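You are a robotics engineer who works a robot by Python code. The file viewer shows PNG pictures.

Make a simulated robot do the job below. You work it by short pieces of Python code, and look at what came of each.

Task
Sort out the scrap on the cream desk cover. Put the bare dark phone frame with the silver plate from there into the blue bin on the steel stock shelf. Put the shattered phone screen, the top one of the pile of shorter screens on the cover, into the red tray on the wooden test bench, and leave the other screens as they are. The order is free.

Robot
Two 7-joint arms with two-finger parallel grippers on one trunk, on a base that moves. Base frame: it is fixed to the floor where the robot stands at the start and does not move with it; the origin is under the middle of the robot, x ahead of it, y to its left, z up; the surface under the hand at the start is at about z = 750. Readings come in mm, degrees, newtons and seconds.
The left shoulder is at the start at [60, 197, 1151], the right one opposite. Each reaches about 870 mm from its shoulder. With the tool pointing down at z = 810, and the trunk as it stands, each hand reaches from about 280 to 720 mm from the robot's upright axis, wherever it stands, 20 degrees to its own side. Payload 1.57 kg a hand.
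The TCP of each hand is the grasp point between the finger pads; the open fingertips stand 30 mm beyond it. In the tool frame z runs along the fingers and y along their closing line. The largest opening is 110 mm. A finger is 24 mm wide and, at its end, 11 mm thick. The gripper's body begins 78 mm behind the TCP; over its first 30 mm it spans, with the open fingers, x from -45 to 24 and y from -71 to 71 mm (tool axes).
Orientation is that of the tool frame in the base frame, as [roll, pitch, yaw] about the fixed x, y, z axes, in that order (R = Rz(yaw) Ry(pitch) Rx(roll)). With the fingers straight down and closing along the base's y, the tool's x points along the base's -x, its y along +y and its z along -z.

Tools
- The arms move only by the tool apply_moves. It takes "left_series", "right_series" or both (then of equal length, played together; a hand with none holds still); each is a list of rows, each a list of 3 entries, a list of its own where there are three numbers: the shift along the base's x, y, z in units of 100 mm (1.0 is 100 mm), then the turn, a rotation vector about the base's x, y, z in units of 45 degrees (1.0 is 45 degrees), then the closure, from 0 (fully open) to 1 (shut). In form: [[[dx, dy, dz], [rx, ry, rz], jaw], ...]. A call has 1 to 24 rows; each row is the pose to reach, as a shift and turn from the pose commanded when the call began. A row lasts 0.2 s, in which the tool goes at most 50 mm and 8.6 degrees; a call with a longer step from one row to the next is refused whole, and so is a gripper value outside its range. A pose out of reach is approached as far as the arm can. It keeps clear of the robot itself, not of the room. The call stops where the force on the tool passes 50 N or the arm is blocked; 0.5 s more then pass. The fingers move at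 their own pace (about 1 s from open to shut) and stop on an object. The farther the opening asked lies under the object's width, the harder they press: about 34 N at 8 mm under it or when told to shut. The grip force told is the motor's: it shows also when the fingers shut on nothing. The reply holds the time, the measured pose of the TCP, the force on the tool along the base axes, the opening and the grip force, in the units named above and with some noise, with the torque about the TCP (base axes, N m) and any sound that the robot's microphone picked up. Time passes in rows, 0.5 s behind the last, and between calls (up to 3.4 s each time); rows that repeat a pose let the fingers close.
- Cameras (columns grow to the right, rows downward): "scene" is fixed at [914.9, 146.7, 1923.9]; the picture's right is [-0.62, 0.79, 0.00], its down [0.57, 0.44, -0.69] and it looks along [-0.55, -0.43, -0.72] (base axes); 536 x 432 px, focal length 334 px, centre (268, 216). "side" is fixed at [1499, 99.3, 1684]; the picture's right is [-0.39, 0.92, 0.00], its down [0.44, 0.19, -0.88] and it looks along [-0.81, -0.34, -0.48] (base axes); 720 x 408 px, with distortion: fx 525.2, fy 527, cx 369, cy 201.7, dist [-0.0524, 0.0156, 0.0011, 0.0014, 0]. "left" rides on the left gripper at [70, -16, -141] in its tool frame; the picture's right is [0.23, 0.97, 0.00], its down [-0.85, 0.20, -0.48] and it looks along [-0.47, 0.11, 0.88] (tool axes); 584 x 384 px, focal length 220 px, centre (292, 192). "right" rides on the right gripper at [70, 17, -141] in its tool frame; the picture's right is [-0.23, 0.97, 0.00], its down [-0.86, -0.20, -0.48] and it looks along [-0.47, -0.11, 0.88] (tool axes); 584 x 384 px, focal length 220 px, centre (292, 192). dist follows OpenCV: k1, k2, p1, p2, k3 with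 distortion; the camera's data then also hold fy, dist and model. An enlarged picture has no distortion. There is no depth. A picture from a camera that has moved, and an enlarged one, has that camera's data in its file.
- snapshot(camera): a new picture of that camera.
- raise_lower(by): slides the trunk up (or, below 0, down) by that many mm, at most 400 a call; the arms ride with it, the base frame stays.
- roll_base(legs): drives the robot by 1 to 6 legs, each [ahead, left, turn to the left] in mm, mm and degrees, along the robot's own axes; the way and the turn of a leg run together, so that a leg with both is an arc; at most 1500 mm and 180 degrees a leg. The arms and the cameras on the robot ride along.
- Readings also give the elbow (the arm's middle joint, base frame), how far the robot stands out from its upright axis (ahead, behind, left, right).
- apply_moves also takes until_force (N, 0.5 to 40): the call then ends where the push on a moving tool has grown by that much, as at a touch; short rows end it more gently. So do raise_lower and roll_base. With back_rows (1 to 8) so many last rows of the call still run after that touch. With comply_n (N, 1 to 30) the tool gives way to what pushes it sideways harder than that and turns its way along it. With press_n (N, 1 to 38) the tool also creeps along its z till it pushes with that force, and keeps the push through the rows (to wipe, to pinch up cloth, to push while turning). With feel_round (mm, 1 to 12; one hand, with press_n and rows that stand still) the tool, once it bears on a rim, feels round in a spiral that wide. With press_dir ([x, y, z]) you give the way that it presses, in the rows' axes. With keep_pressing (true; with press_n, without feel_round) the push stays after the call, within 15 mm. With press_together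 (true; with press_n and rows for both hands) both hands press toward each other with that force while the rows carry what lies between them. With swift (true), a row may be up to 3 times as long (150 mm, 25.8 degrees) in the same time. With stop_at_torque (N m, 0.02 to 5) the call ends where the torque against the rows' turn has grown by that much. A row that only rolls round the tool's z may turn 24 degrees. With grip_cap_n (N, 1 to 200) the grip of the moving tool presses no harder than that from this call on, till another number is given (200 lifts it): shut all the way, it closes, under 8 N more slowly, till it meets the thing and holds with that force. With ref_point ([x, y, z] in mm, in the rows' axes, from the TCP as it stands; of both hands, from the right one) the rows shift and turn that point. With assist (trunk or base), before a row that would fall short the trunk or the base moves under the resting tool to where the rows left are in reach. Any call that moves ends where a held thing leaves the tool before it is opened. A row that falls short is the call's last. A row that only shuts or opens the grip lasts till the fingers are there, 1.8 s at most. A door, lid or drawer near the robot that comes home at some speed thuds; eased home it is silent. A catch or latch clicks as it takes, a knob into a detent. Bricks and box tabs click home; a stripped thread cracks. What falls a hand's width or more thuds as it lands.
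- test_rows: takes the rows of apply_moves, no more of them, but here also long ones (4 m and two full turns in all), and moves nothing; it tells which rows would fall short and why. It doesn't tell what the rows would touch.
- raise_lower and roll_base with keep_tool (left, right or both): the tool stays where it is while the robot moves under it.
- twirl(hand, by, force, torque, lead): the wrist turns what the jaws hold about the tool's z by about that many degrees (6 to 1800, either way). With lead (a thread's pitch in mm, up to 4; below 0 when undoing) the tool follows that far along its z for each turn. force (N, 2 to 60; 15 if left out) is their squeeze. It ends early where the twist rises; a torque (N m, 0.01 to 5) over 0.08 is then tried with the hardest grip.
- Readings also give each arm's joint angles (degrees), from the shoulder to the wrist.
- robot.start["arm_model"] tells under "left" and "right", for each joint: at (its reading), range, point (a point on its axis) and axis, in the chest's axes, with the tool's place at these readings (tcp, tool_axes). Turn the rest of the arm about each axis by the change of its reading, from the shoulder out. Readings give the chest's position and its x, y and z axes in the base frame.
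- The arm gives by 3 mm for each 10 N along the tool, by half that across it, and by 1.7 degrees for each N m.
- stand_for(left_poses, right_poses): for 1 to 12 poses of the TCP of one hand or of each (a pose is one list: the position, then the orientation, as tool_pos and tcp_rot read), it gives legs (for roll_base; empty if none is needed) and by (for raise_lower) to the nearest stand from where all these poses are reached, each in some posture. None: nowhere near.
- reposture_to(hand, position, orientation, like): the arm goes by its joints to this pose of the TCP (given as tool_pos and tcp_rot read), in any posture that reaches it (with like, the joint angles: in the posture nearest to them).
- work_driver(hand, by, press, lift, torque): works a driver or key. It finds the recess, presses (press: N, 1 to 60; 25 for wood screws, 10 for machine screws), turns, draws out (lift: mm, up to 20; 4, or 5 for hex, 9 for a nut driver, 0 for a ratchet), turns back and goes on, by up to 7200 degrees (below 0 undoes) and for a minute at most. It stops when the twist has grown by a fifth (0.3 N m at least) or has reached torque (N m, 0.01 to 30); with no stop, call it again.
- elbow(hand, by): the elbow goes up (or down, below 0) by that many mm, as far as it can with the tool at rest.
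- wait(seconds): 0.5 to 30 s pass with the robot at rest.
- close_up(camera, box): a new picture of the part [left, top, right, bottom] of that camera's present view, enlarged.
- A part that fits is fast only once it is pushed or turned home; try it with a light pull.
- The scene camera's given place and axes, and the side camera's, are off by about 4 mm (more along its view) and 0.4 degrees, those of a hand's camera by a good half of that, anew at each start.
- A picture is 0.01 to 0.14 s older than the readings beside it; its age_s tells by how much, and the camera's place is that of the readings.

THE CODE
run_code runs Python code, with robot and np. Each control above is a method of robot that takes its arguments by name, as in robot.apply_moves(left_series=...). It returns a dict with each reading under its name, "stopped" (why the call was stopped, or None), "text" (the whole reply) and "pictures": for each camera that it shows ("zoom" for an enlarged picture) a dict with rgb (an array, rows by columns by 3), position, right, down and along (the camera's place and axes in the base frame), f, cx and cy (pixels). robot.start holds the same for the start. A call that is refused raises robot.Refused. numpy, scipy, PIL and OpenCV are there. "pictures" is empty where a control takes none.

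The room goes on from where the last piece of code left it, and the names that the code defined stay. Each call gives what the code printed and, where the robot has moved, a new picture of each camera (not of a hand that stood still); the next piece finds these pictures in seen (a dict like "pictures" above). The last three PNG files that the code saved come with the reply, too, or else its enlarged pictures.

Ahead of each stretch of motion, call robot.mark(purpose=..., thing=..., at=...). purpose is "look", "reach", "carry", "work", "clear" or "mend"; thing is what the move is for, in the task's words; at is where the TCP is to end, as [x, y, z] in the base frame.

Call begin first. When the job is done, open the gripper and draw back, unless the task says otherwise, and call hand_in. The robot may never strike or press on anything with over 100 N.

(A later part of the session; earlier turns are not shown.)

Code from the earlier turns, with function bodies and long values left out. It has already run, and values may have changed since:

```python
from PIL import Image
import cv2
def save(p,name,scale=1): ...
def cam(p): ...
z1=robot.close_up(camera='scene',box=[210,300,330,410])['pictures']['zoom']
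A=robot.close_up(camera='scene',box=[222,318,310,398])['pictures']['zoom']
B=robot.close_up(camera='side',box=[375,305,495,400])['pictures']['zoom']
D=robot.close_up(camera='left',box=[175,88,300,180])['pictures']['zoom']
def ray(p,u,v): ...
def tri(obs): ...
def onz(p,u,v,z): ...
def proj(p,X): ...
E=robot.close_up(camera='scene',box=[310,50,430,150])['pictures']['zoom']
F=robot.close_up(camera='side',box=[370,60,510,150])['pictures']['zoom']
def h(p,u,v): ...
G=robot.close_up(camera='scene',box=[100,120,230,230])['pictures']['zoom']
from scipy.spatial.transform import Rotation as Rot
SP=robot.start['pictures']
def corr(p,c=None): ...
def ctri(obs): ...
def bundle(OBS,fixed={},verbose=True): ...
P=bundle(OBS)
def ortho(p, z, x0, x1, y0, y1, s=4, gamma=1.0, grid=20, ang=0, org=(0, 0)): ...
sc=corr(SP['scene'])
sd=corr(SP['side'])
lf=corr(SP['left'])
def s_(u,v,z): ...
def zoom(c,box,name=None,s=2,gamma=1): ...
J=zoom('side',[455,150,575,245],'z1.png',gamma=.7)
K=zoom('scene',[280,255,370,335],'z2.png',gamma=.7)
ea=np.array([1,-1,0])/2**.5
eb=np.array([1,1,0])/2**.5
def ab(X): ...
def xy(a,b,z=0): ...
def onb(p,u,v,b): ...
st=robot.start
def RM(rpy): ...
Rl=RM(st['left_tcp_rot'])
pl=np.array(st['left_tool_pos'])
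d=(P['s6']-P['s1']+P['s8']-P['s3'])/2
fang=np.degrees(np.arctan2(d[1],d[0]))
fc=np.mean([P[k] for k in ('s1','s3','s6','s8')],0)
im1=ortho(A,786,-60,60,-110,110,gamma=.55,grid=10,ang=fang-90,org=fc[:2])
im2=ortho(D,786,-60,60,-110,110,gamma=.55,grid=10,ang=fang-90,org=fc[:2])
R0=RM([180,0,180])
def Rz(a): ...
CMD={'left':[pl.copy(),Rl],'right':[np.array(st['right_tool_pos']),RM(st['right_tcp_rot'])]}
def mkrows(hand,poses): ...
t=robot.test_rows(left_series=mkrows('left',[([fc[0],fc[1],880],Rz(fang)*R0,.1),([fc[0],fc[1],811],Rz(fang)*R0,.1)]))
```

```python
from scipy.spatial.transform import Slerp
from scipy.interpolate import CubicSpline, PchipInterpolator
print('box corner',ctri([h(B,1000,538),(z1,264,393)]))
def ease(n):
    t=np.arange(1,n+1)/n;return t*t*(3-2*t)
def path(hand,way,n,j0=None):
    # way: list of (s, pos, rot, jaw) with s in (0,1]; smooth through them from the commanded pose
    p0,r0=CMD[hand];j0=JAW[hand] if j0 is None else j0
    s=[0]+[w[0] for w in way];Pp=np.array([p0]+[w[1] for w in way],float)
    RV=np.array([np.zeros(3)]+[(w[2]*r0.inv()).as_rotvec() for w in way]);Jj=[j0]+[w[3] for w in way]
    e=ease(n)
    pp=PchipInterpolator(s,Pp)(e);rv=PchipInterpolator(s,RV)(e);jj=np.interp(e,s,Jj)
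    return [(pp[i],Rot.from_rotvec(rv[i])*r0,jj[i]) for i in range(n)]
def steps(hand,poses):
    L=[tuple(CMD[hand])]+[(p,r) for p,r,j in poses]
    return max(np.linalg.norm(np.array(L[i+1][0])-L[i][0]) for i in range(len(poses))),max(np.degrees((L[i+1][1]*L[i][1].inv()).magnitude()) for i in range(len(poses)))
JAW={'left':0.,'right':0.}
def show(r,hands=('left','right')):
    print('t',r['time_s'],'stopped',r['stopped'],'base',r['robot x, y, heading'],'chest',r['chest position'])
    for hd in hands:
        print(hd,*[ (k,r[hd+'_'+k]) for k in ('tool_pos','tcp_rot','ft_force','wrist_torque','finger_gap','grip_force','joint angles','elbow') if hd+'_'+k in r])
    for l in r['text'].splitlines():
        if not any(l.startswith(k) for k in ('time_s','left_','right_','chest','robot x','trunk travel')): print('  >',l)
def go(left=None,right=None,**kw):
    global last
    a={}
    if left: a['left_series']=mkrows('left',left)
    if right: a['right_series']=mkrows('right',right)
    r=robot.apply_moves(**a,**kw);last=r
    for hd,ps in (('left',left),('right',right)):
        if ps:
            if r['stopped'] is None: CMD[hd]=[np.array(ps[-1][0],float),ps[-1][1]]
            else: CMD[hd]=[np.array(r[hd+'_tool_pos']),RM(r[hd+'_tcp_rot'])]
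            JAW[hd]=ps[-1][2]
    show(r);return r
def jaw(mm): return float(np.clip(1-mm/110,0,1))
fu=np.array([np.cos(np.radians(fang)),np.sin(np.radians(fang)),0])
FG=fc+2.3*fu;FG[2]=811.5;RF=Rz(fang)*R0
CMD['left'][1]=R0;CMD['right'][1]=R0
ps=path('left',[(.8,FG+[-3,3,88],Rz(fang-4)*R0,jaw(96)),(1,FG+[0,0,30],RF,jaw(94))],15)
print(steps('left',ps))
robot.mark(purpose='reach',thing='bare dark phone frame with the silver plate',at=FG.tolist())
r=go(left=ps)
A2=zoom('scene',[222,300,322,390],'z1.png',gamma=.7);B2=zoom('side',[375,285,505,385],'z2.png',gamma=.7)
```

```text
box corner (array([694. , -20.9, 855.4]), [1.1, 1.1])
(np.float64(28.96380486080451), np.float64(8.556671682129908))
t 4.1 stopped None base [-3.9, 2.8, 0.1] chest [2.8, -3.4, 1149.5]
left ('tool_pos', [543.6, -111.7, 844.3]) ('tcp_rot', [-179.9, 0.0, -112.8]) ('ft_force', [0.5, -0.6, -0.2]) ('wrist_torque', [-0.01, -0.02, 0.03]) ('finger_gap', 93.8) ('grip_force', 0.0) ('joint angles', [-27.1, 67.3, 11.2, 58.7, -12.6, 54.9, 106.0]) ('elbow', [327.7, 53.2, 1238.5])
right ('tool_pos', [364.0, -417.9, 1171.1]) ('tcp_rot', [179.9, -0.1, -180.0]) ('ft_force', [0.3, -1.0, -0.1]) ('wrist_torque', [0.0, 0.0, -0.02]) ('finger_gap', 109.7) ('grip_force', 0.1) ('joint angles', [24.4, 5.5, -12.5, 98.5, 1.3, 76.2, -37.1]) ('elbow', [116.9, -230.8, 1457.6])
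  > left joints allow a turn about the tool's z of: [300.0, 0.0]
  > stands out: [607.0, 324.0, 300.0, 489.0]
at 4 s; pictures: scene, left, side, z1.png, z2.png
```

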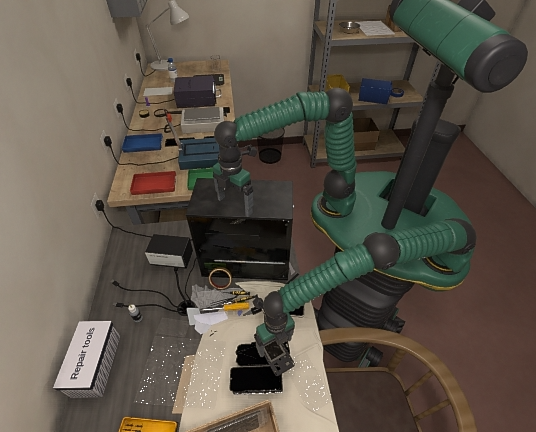

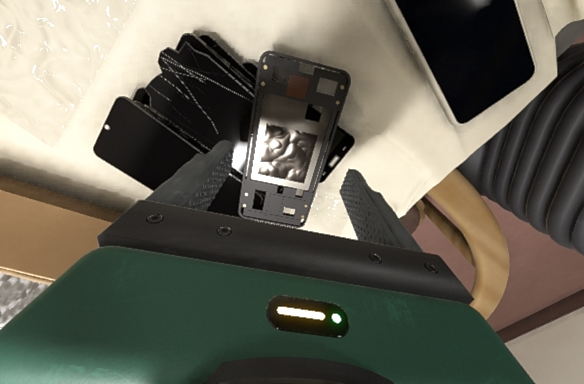

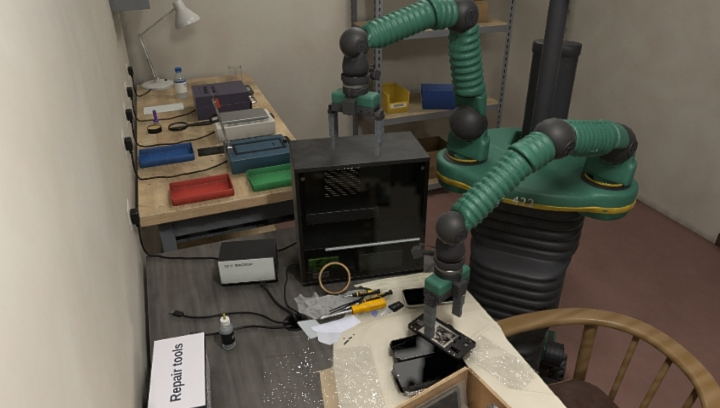

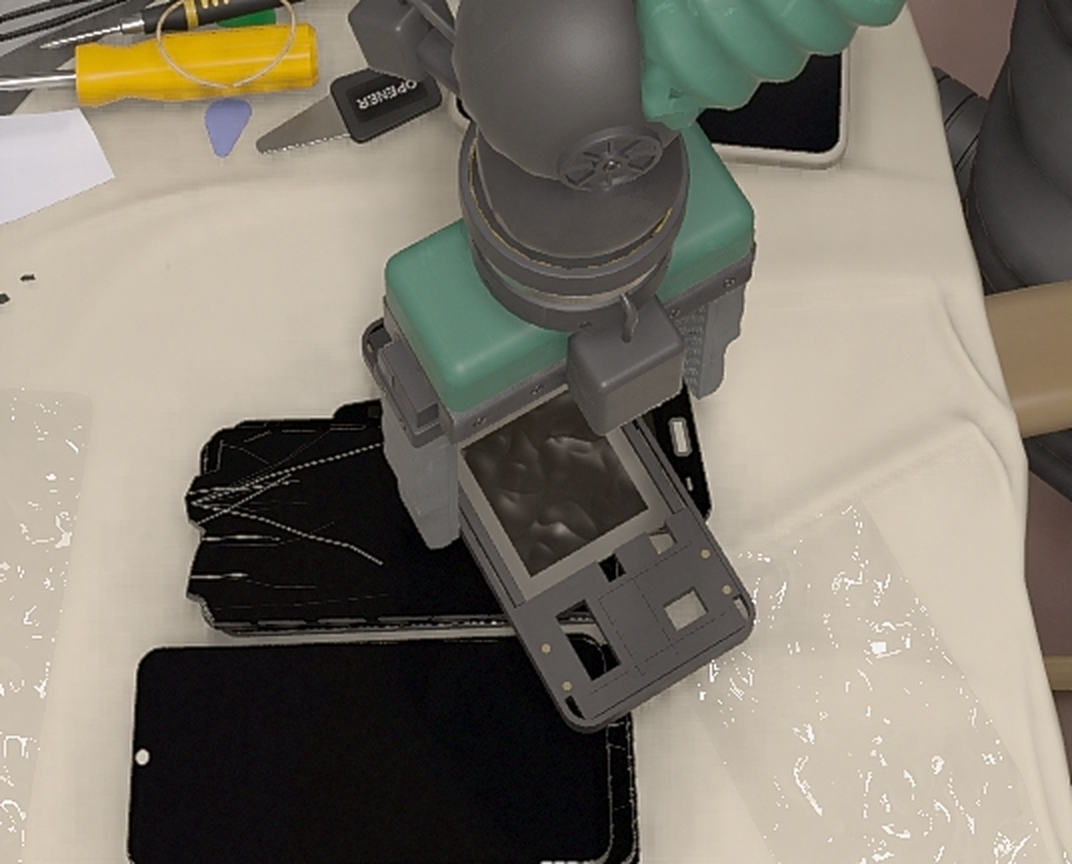

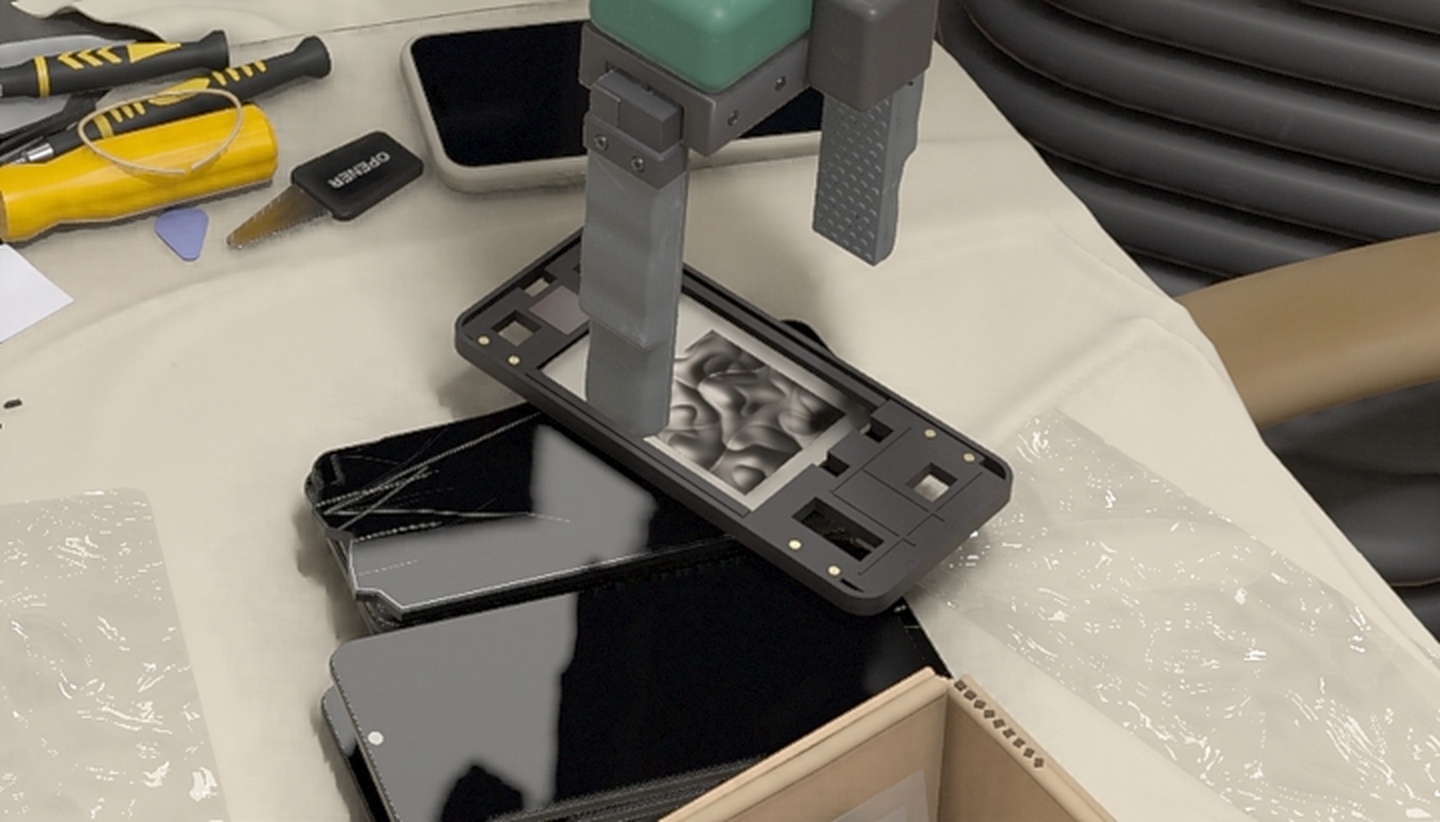

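```python
s=robot.snapshot(camera='left');print(s['text'])
D2=zoom('left',[190,40,400,235],'z1.png',gamma=.7);print(cam(D2))
D3=zoom('left',[110,20,270,130],'z2.png',gamma=.45)
print(cam(seen['left']))
for n,o in {'g1':[h(A2,479,421),h(B2,733,119)],'g2':[h(A2,535,391),h(B2,780,83)],'tip':[h(A2,700,398),h(B2,875,267)]}.items():
    X,rr=ctri(o);print(n,X,rr,RF.inv().apply(X-np.array(r['left_tool_pos'])))
```

```text
taken
{'position': array([ 531.3, -184.1,  984.9]), 'right': array([-1. ,  0.2,  0. ]), 'down': array([0.1, 0.9, 0.5]), 'along': array([ 0.1,  0.5, -0.9]), 'f': np.float64(433.8), 'cx': np.float64(286.1), 'cy': np.float64(299.3), 'age_s': np.float64(0.046), 'rgb': (384, 584, 3), 'cam': 'left'}
{'position': array([ 531.3, -184.1,  984.9]), 'right': array([-1. ,  0.2,  0. ]), 'down': array([0.1, 0.9, 0.5]), 'along': array([ 0.1,  0.5, -0.9]), 'f': np.float64(220.3), 'cx': np.float64(292.0), 'cy': np.float64(192.0), 'age_s': np.float64(0.046), 'rgb': (384, 584, 3)}
g1 [ 594.2 -109.8  930.7] [0.3, 0.3] [-21.2 -46.  -86.4]
g2 [ 576.5 -101.5  932.4] [0.0, 0.0] [-22.  -26.5 -88.1]
tip [502.3 -84.1 812.7] [0.1, 0.1] [-9.6 48.7 31.6]
at 4 s; pictures: z1.png, z2.png
```

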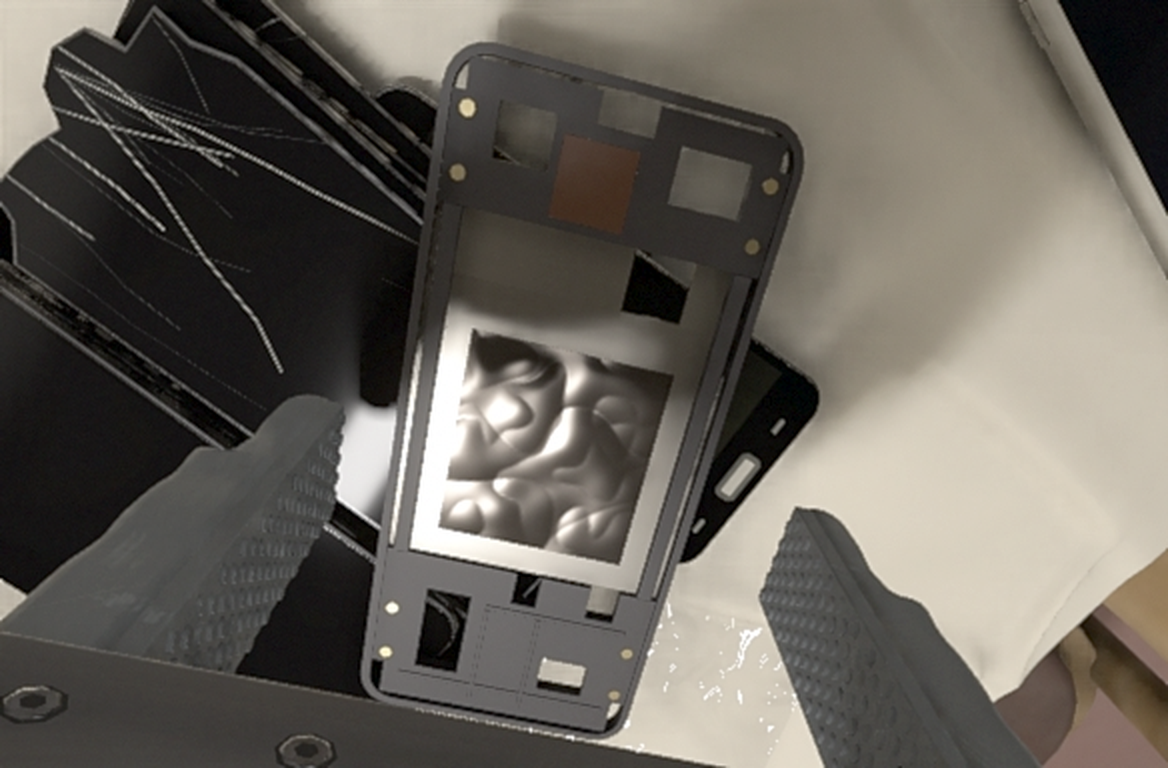

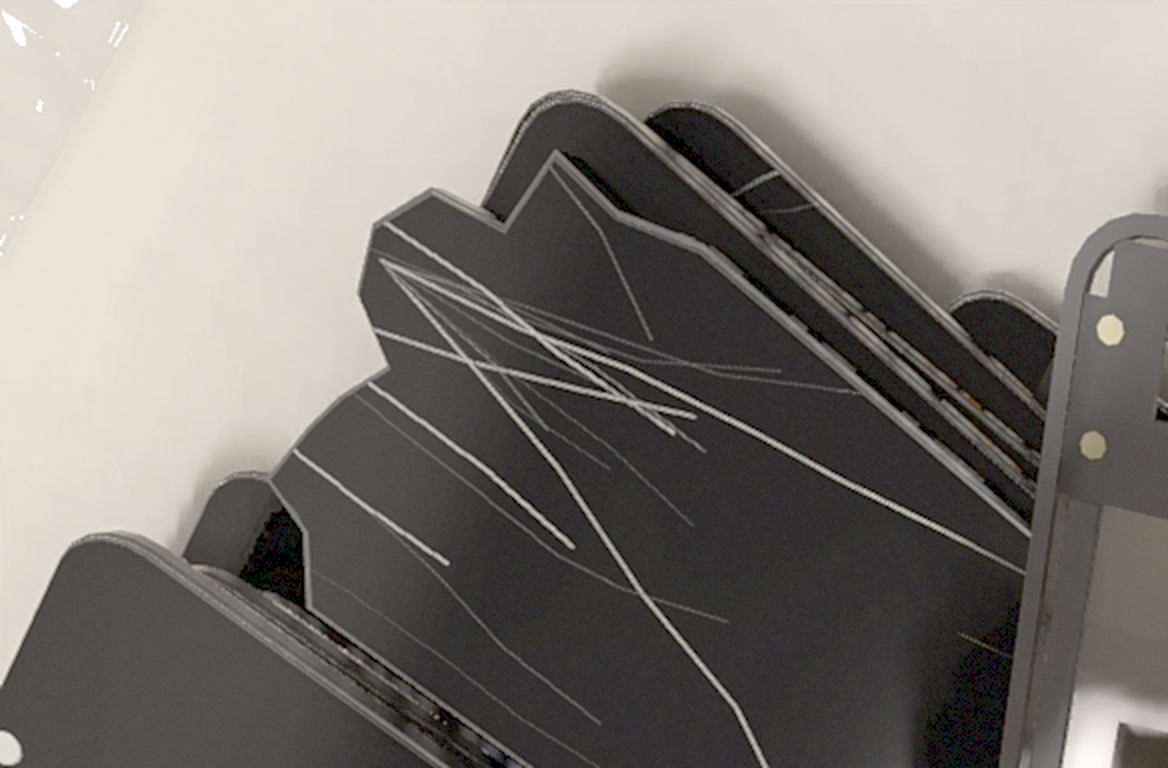

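```python
for k,uv in {'s3':(467,107),'s4':(458,172),'s1':(770,187),'s2':(752,247),'s7':(391,608),'s8':(385,652),'s5':(626,654),'s6':(614,695)}.items():
    print(k,onz(corr(D2),uv[0]/2,uv[1]/2,785.7)-P[k])
print(FG)
CMD['left'][0]=np.array([543.8,-111.2,843.5])
p0=CMD['left'][0].copy()
ps=[]
for e in ease(6):
    p=p0+(FG-p0)*np.array([min(1,e*1.6),min(1,e*1.6),e]);ps.append((p,RF,jaw(94-6*e)))
r=go(left=ps,until_force=3)
A2=zoom('scene',[228,318,318,390],'z1.png',gamma=.7);B2=zoom('side',[385,300,505,368],'z2.png',gamma=.7)
```

```text
s3 [ 1.1  0.2 -0. ]
s4 [ 1.   0.2 -0.1]
s1 [1.  0.6 0. ]
s2 [0.9 0.5 0. ]
s7 [ 1.8  0.4 -0.1]
s8 [ 1.6  0.5 -0.2]
s5 [ 1.4  0.6 -0.1]
s6 [ 1.3  0.6 -0. ]
[ 546.6 -115.   811.5]
t 5.9 stopped None base [-3.9, 2.8, 0.1] chest [2.9, -3.4, 1150.0]
left ('tool_pos', [548.7, -117.9, 811.9]) ('tcp_rot', [179.8, 0.0, -112.7]) ('ft_force', [0.0, 0.9, 0.0]) ('wrist_torque', [-0.03, 0.01, 0.01]) ('finger_gap', 88.0) ('grip_force', 0.1) ('joint angles', [-26.7, 73.5, 13.6, 52.9, -15.9, 55.1, 107.1]) ('elbow', [329.0, 53.9, 1206.4])
right ('tool_pos', [364.2, -417.9, 1171.0]) ('tcp_rot', [179.9, -0.1, -180.0]) ('ft_force', [1.0, -0.6, -0.4]) ('wrist_torque', [0.01, 0.03, 0.01]) ('finger_gap', 109.7) ('grip_force', 0.1) ('joint angles', [24.4, 5.5, -12.5, 98.6, 1.3, 76.1, -37.1]) ('elbow', [116.9, -230.8, 1457.6])
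  > left joints allow a turn about the tool's z of: [290.0, 0.0]
  > stands out: [610.0, 324.0, 300.0, 489.0]
at 6 s; pictures: scene, left, side, z1.png, z2.png
```

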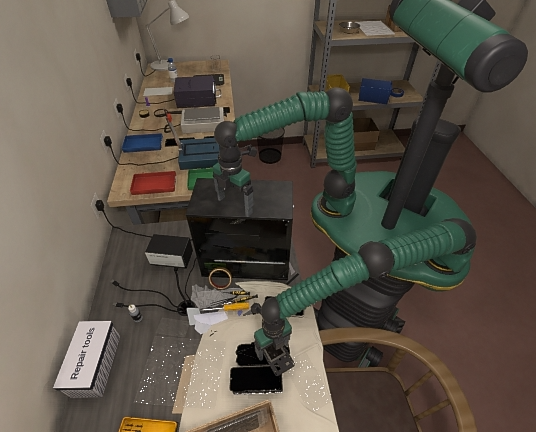

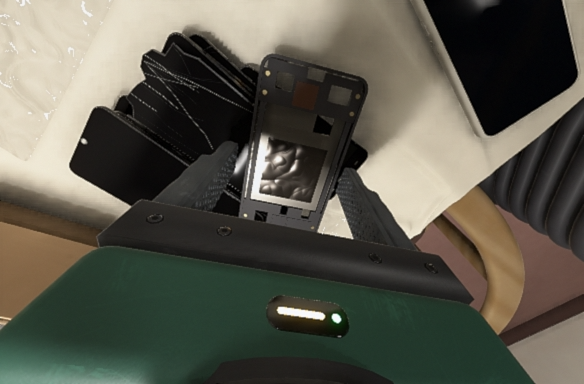

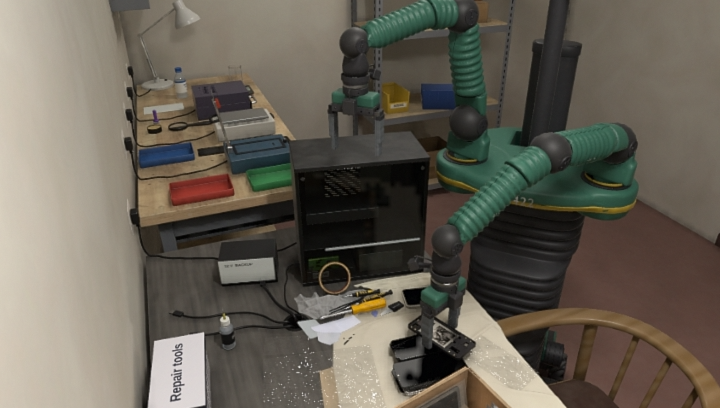

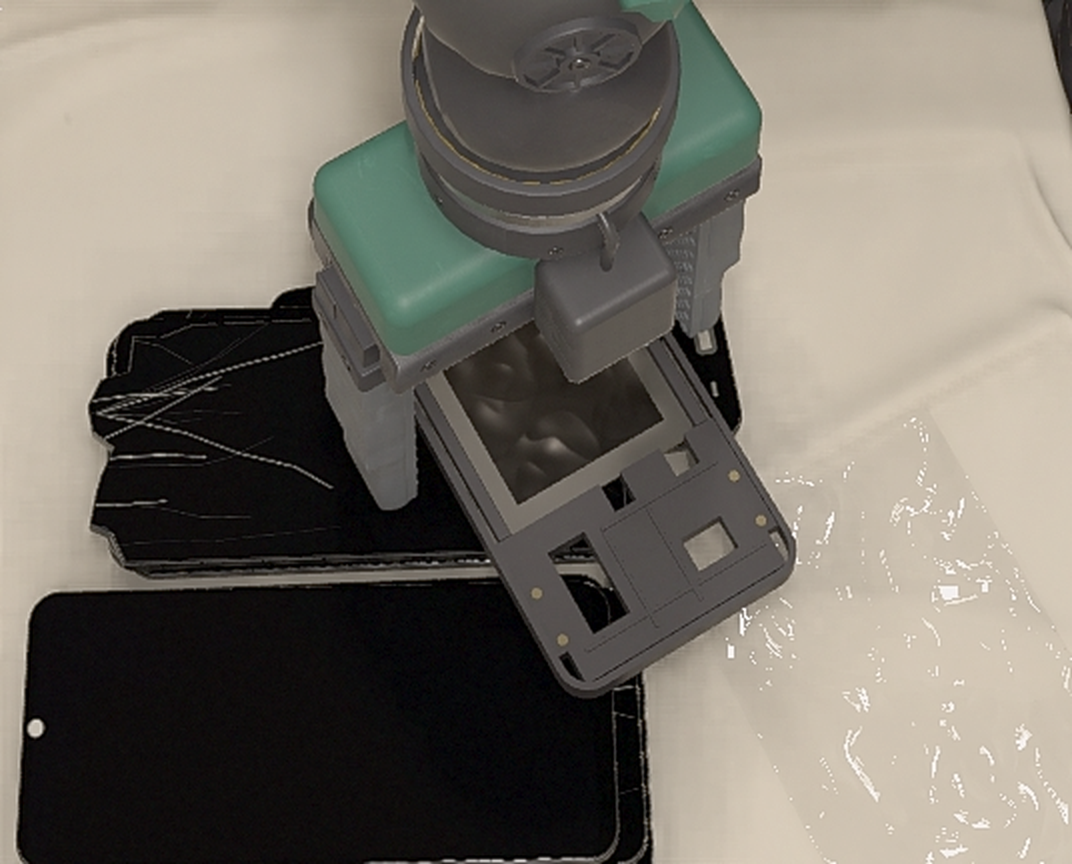

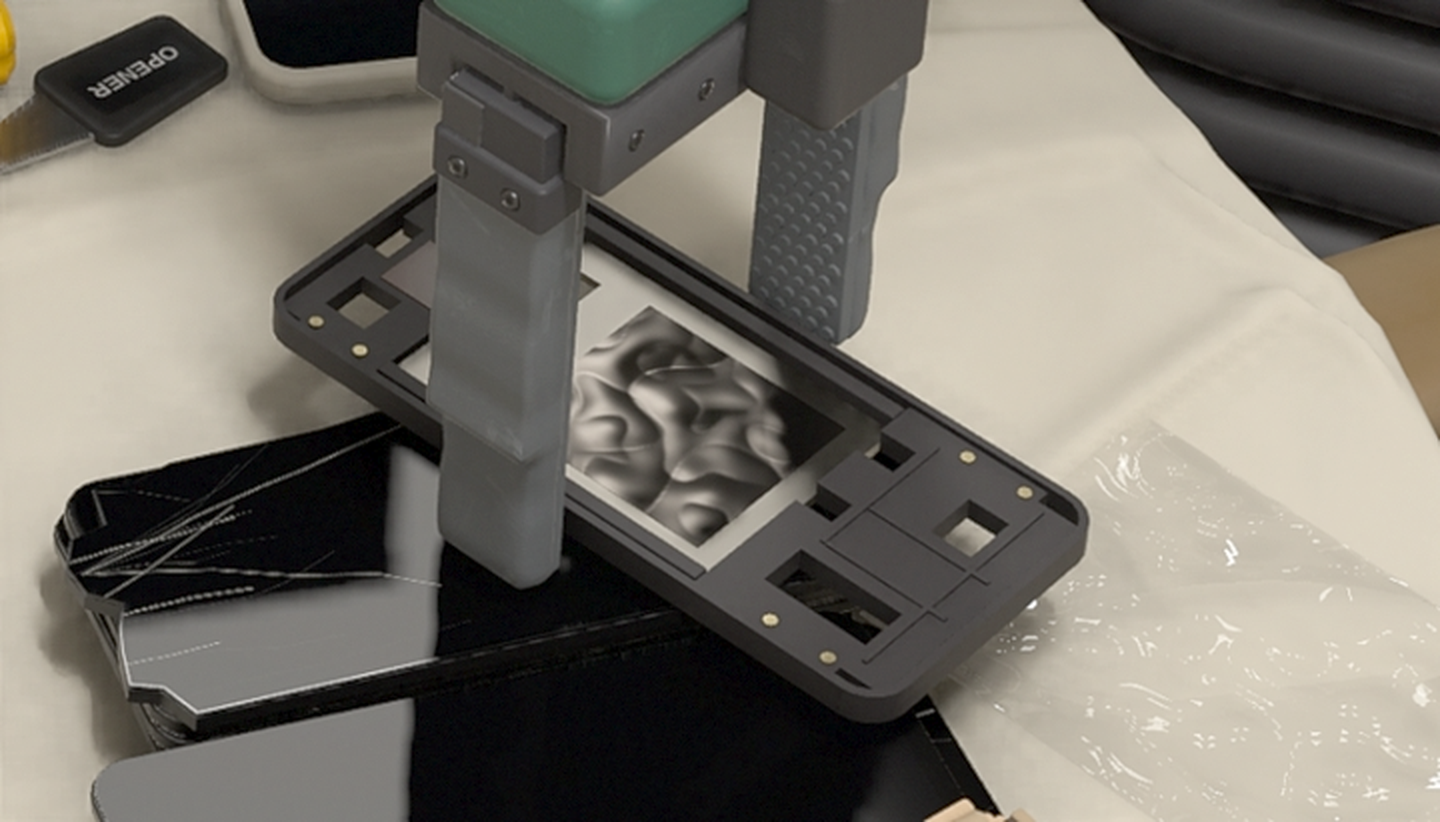

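```python
CMD['left'][0]=np.array([548.7,-117.9,811.8])
tg=np.array([546.9,-117.1,811.8])
ps=[(tg,RF,jaw(84)),(tg,RF,1.0)]
r=go(left=ps,grip_cap_n=20)
B2=zoom('side',[385,300,505,368],'z2.png',gamma=.7)
```

```text
t 7.0 stopped None base [-3.9, 2.8, 0.1] chest [3.0, -2.0, 1150.7]
left ('tool_pos', [545.9, -116.9, 811.3]) ('tcp_rot', [179.9, -0.1, -112.7]) ('ft_force', [-0.5, -0.8, 0.8]) ('wrist_torque', [0.02, 0.01, -0.01]) ('finger_gap', 74.0) ('grip_force', 19.0) ('joint angles', [-26.5, 72.7, 13.5, 54.7, -15.8, 54.0, 107.3]) ('elbow', [333.3, 52.5, 1210.6])
right ('tool_pos', [364.3, -418.0, 1170.9]) ('tcp_rot', [179.9, -0.1, -180.0]) ('ft_force', [0.6, -0.4, 0.5]) ('wrist_torque', [-0.01, 0.03, 0.01]) ('finger_gap', 109.7) ('grip_force', 0.1) ('joint angles', [24.4, 5.5, -12.5, 98.5, 1.3, 76.1, -37.1]) ('elbow', [116.9, -230.8, 1457.6])
  > left joints allow a turn about the tool's z of: [300.0, 0.0]
  > stands out: [607.0, 324.0, 300.0, 489.0]
at 7 s; pictures: scene, left, side, z2.png
```

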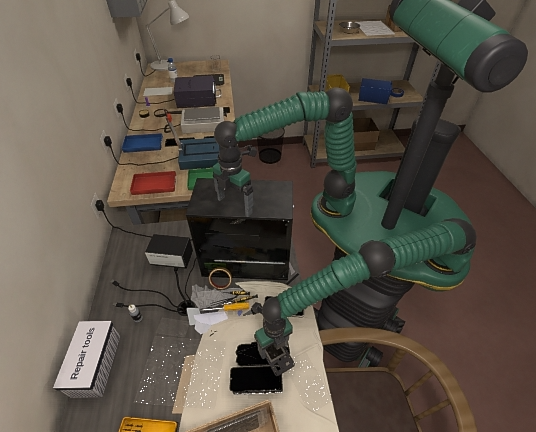

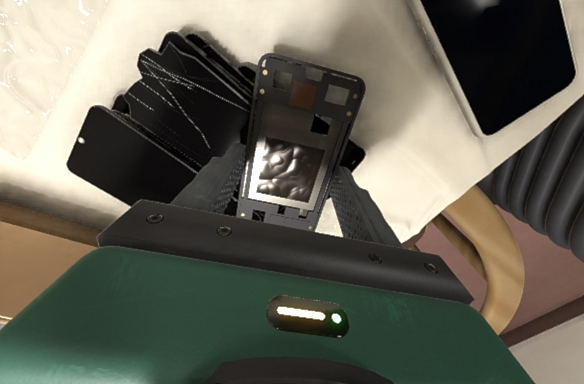

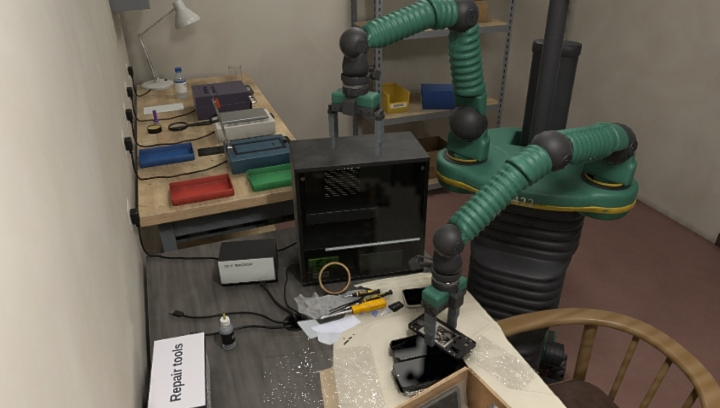

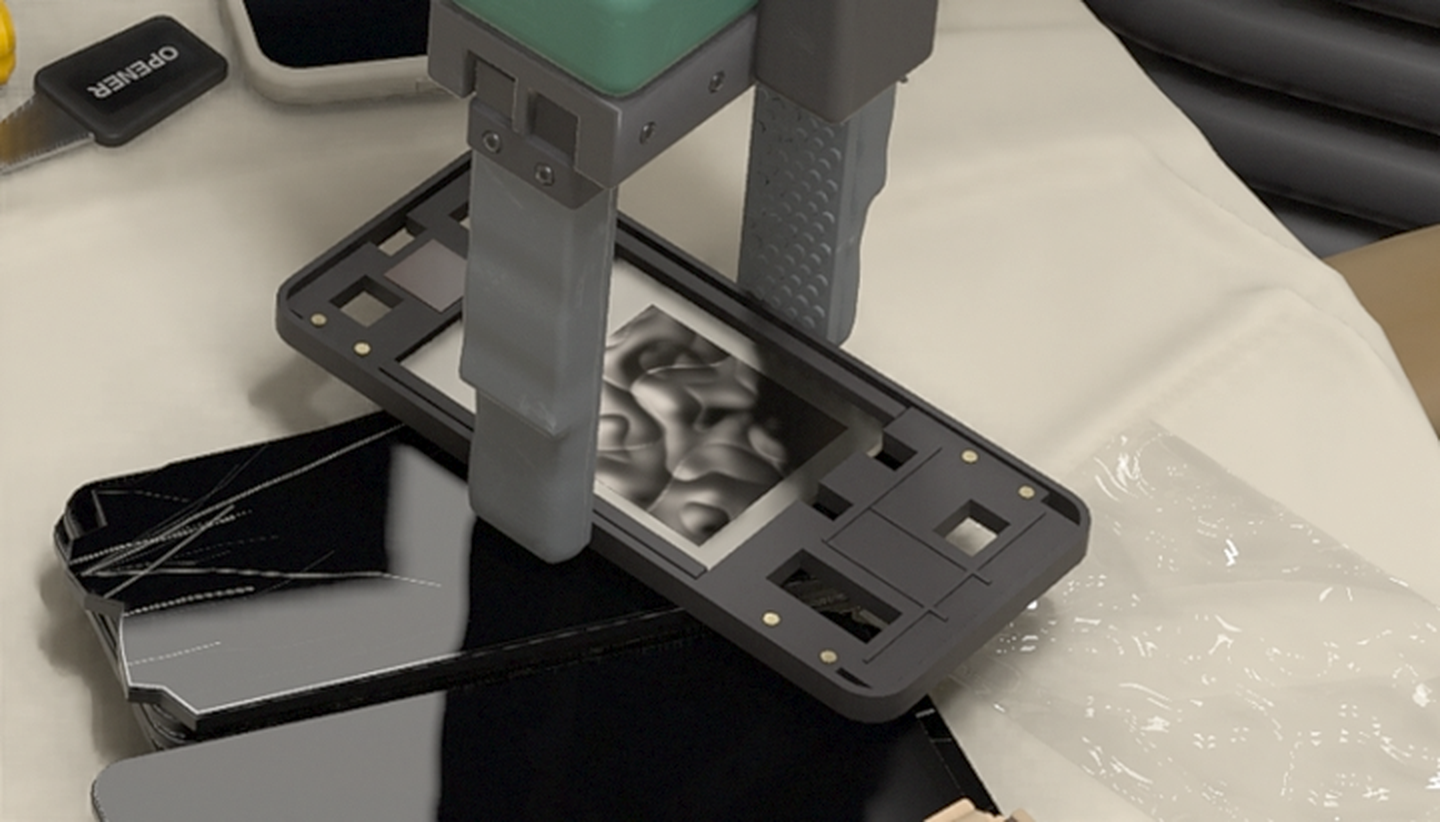

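```python
robot.mark(purpose='carry',thing='bare dark phone frame with the silver plate',at=[505,0,940])
p0=CMD['left'][0].copy()
ps=path('left',[(.25,p0+[0,0,35],RF,1),(1,np.array([505,0,940.]),RF,1)],10)
print(steps('left',ps))
r=go(left=ps)
A3=zoom('scene',[218,328,308,400],'z1.png',gamma=.5);B3=zoom('side',[375,320,495,388],'z2.png',gamma=.5)
lp=r['pictures']['left'];uv=proj(lp,[580,-145,780]);print(uv)
D4=zoom('left',[uv[0]-95,max(0,uv[1]-62),uv[0]+95,max(0,uv[1]-62)+125],'z3.png',gamma=.5)
```

```text
(np.float64(32.96584289531622), np.float64(0.0))
t 9.5 stopped None base [-3.9, 2.8, 0.1] chest [2.6, -1.9, 1150.6]
left ('tool_pos', [502.6, 0.4, 939.8]) ('tcp_rot', [179.9, -0.1, -112.7]) ('ft_force', [0.1, 0.2, -0.6]) ('wrist_torque', [-0.02, 0.01, -0.05]) ('finger_gap', 74.0) ('grip_force', 19.4) ('joint angles', [-12.6, 41.5, 15.9, 91.4, -13.7, 49.0, 101.0]) ('elbow', [285.4, 135.3, 1360.6])
right ('tool_pos', [364.1, -417.9, 1171.1]) ('tcp_rot', [179.9, -0.1, -180.0]) ('ft_force', [0.1, -0.2, 0.3]) ('wrist_torque', [-0.01, 0.01, 0.03]) ('finger_gap', 109.7) ('grip_force', 0.0) ('joint angles', [24.4, 5.6, -12.5, 98.4, 1.3, 76.1, -37.2]) ('elbow', [114.2, -231.5, 1457.9])
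  > left joints allow a turn about the tool's z of: [300.0, -80.0]
  > stands out: [565.0, 324.0, 300.0, 489.0]
Traceback (most recent call last):
  File "code13", line 8, in <module>
    lp=r['pictures']['left'];uv=proj(lp,[580,-145,780]);print(uv)
       ~~~~~~~~~~~~~^^^^^^^^
KeyError: 'left'
at 9 s; pictures: scene, left, side, z1.png, z2.png
```

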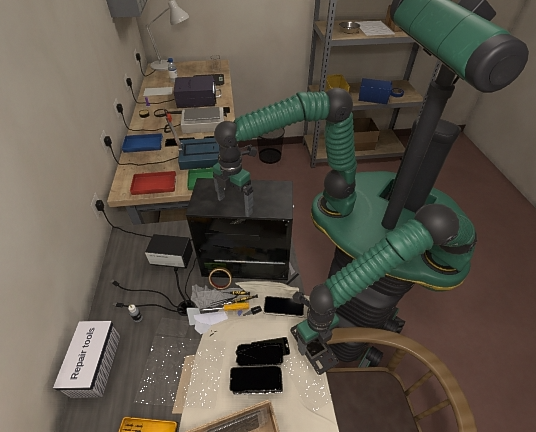

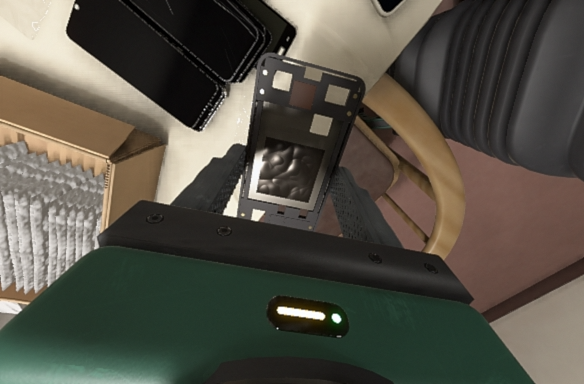

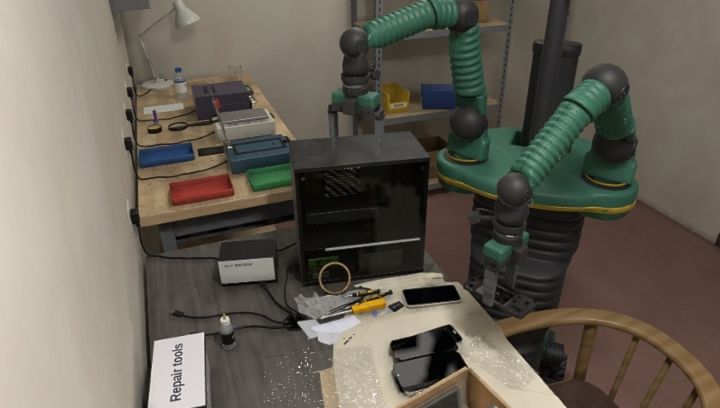

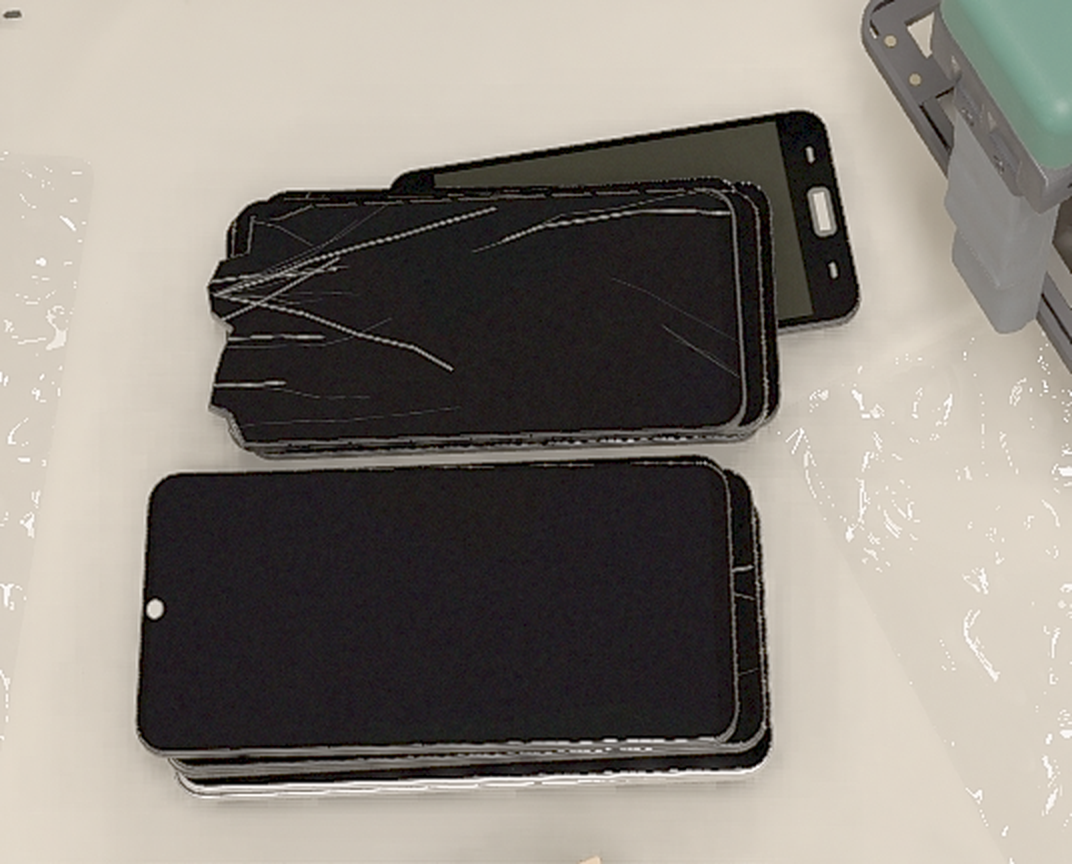

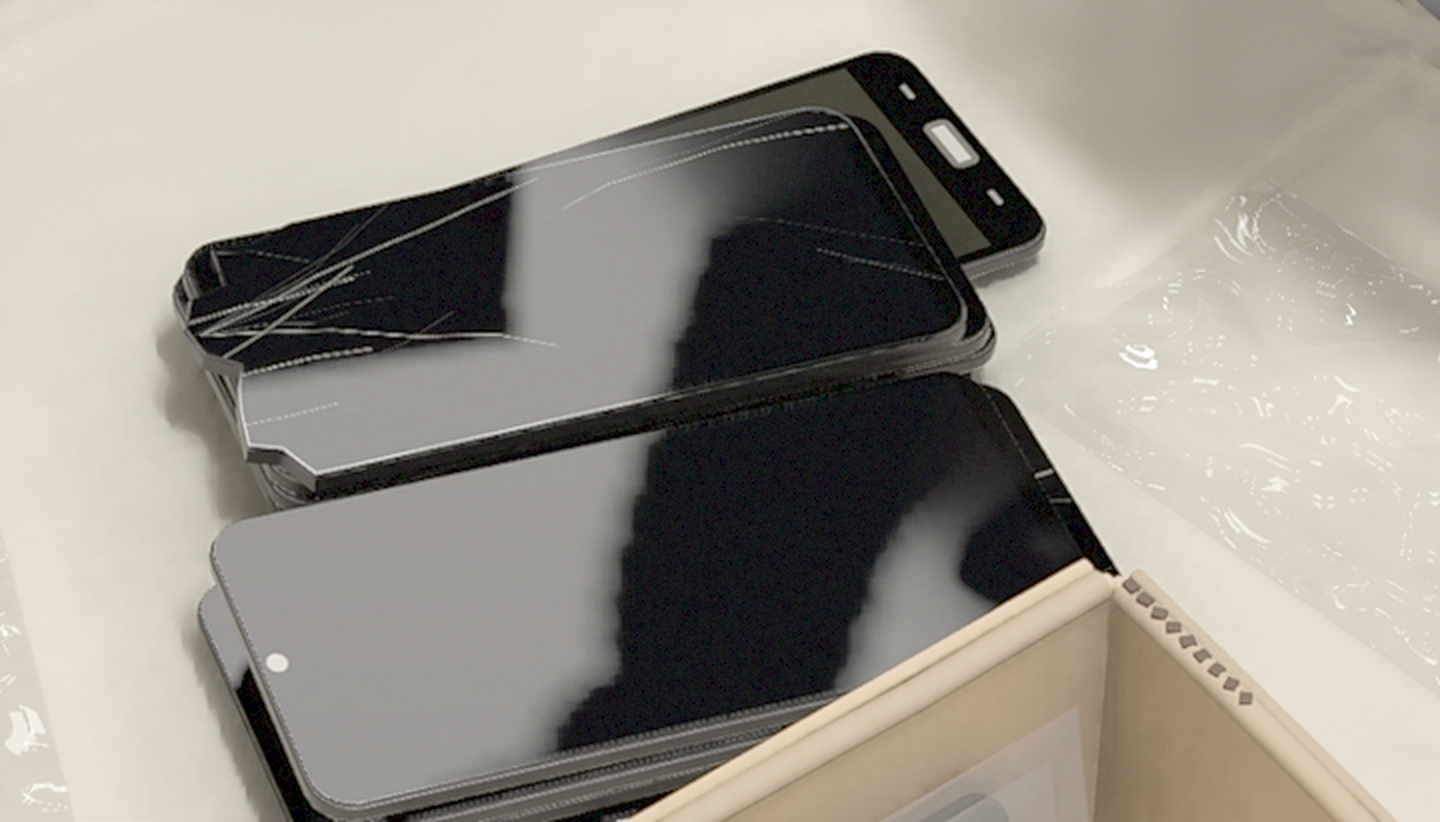

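```python
D4=zoom('left',[140,0,310,112],'z3.png',gamma=.45)
C3=zoom('right',[385,115,482,195],'z2.png',gamma=.45)
sang=38.0;so=np.array([585,-143.])
ims=[ortho(p,780.3,-55,65,-95,95,s=4,gamma=.45,grid=10,ang=sang,org=so) for p in (A3,B3,D4,C3,D3,D2)]
Image.fromarray(np.vstack([np.hstack(ims[0:2]),np.hstack(ims[2:4]),np.hstack(ims[4:6])])).save('z1.png')
```

```text
at 9 s; pictures: z3.png, z2.png, z1.png
```

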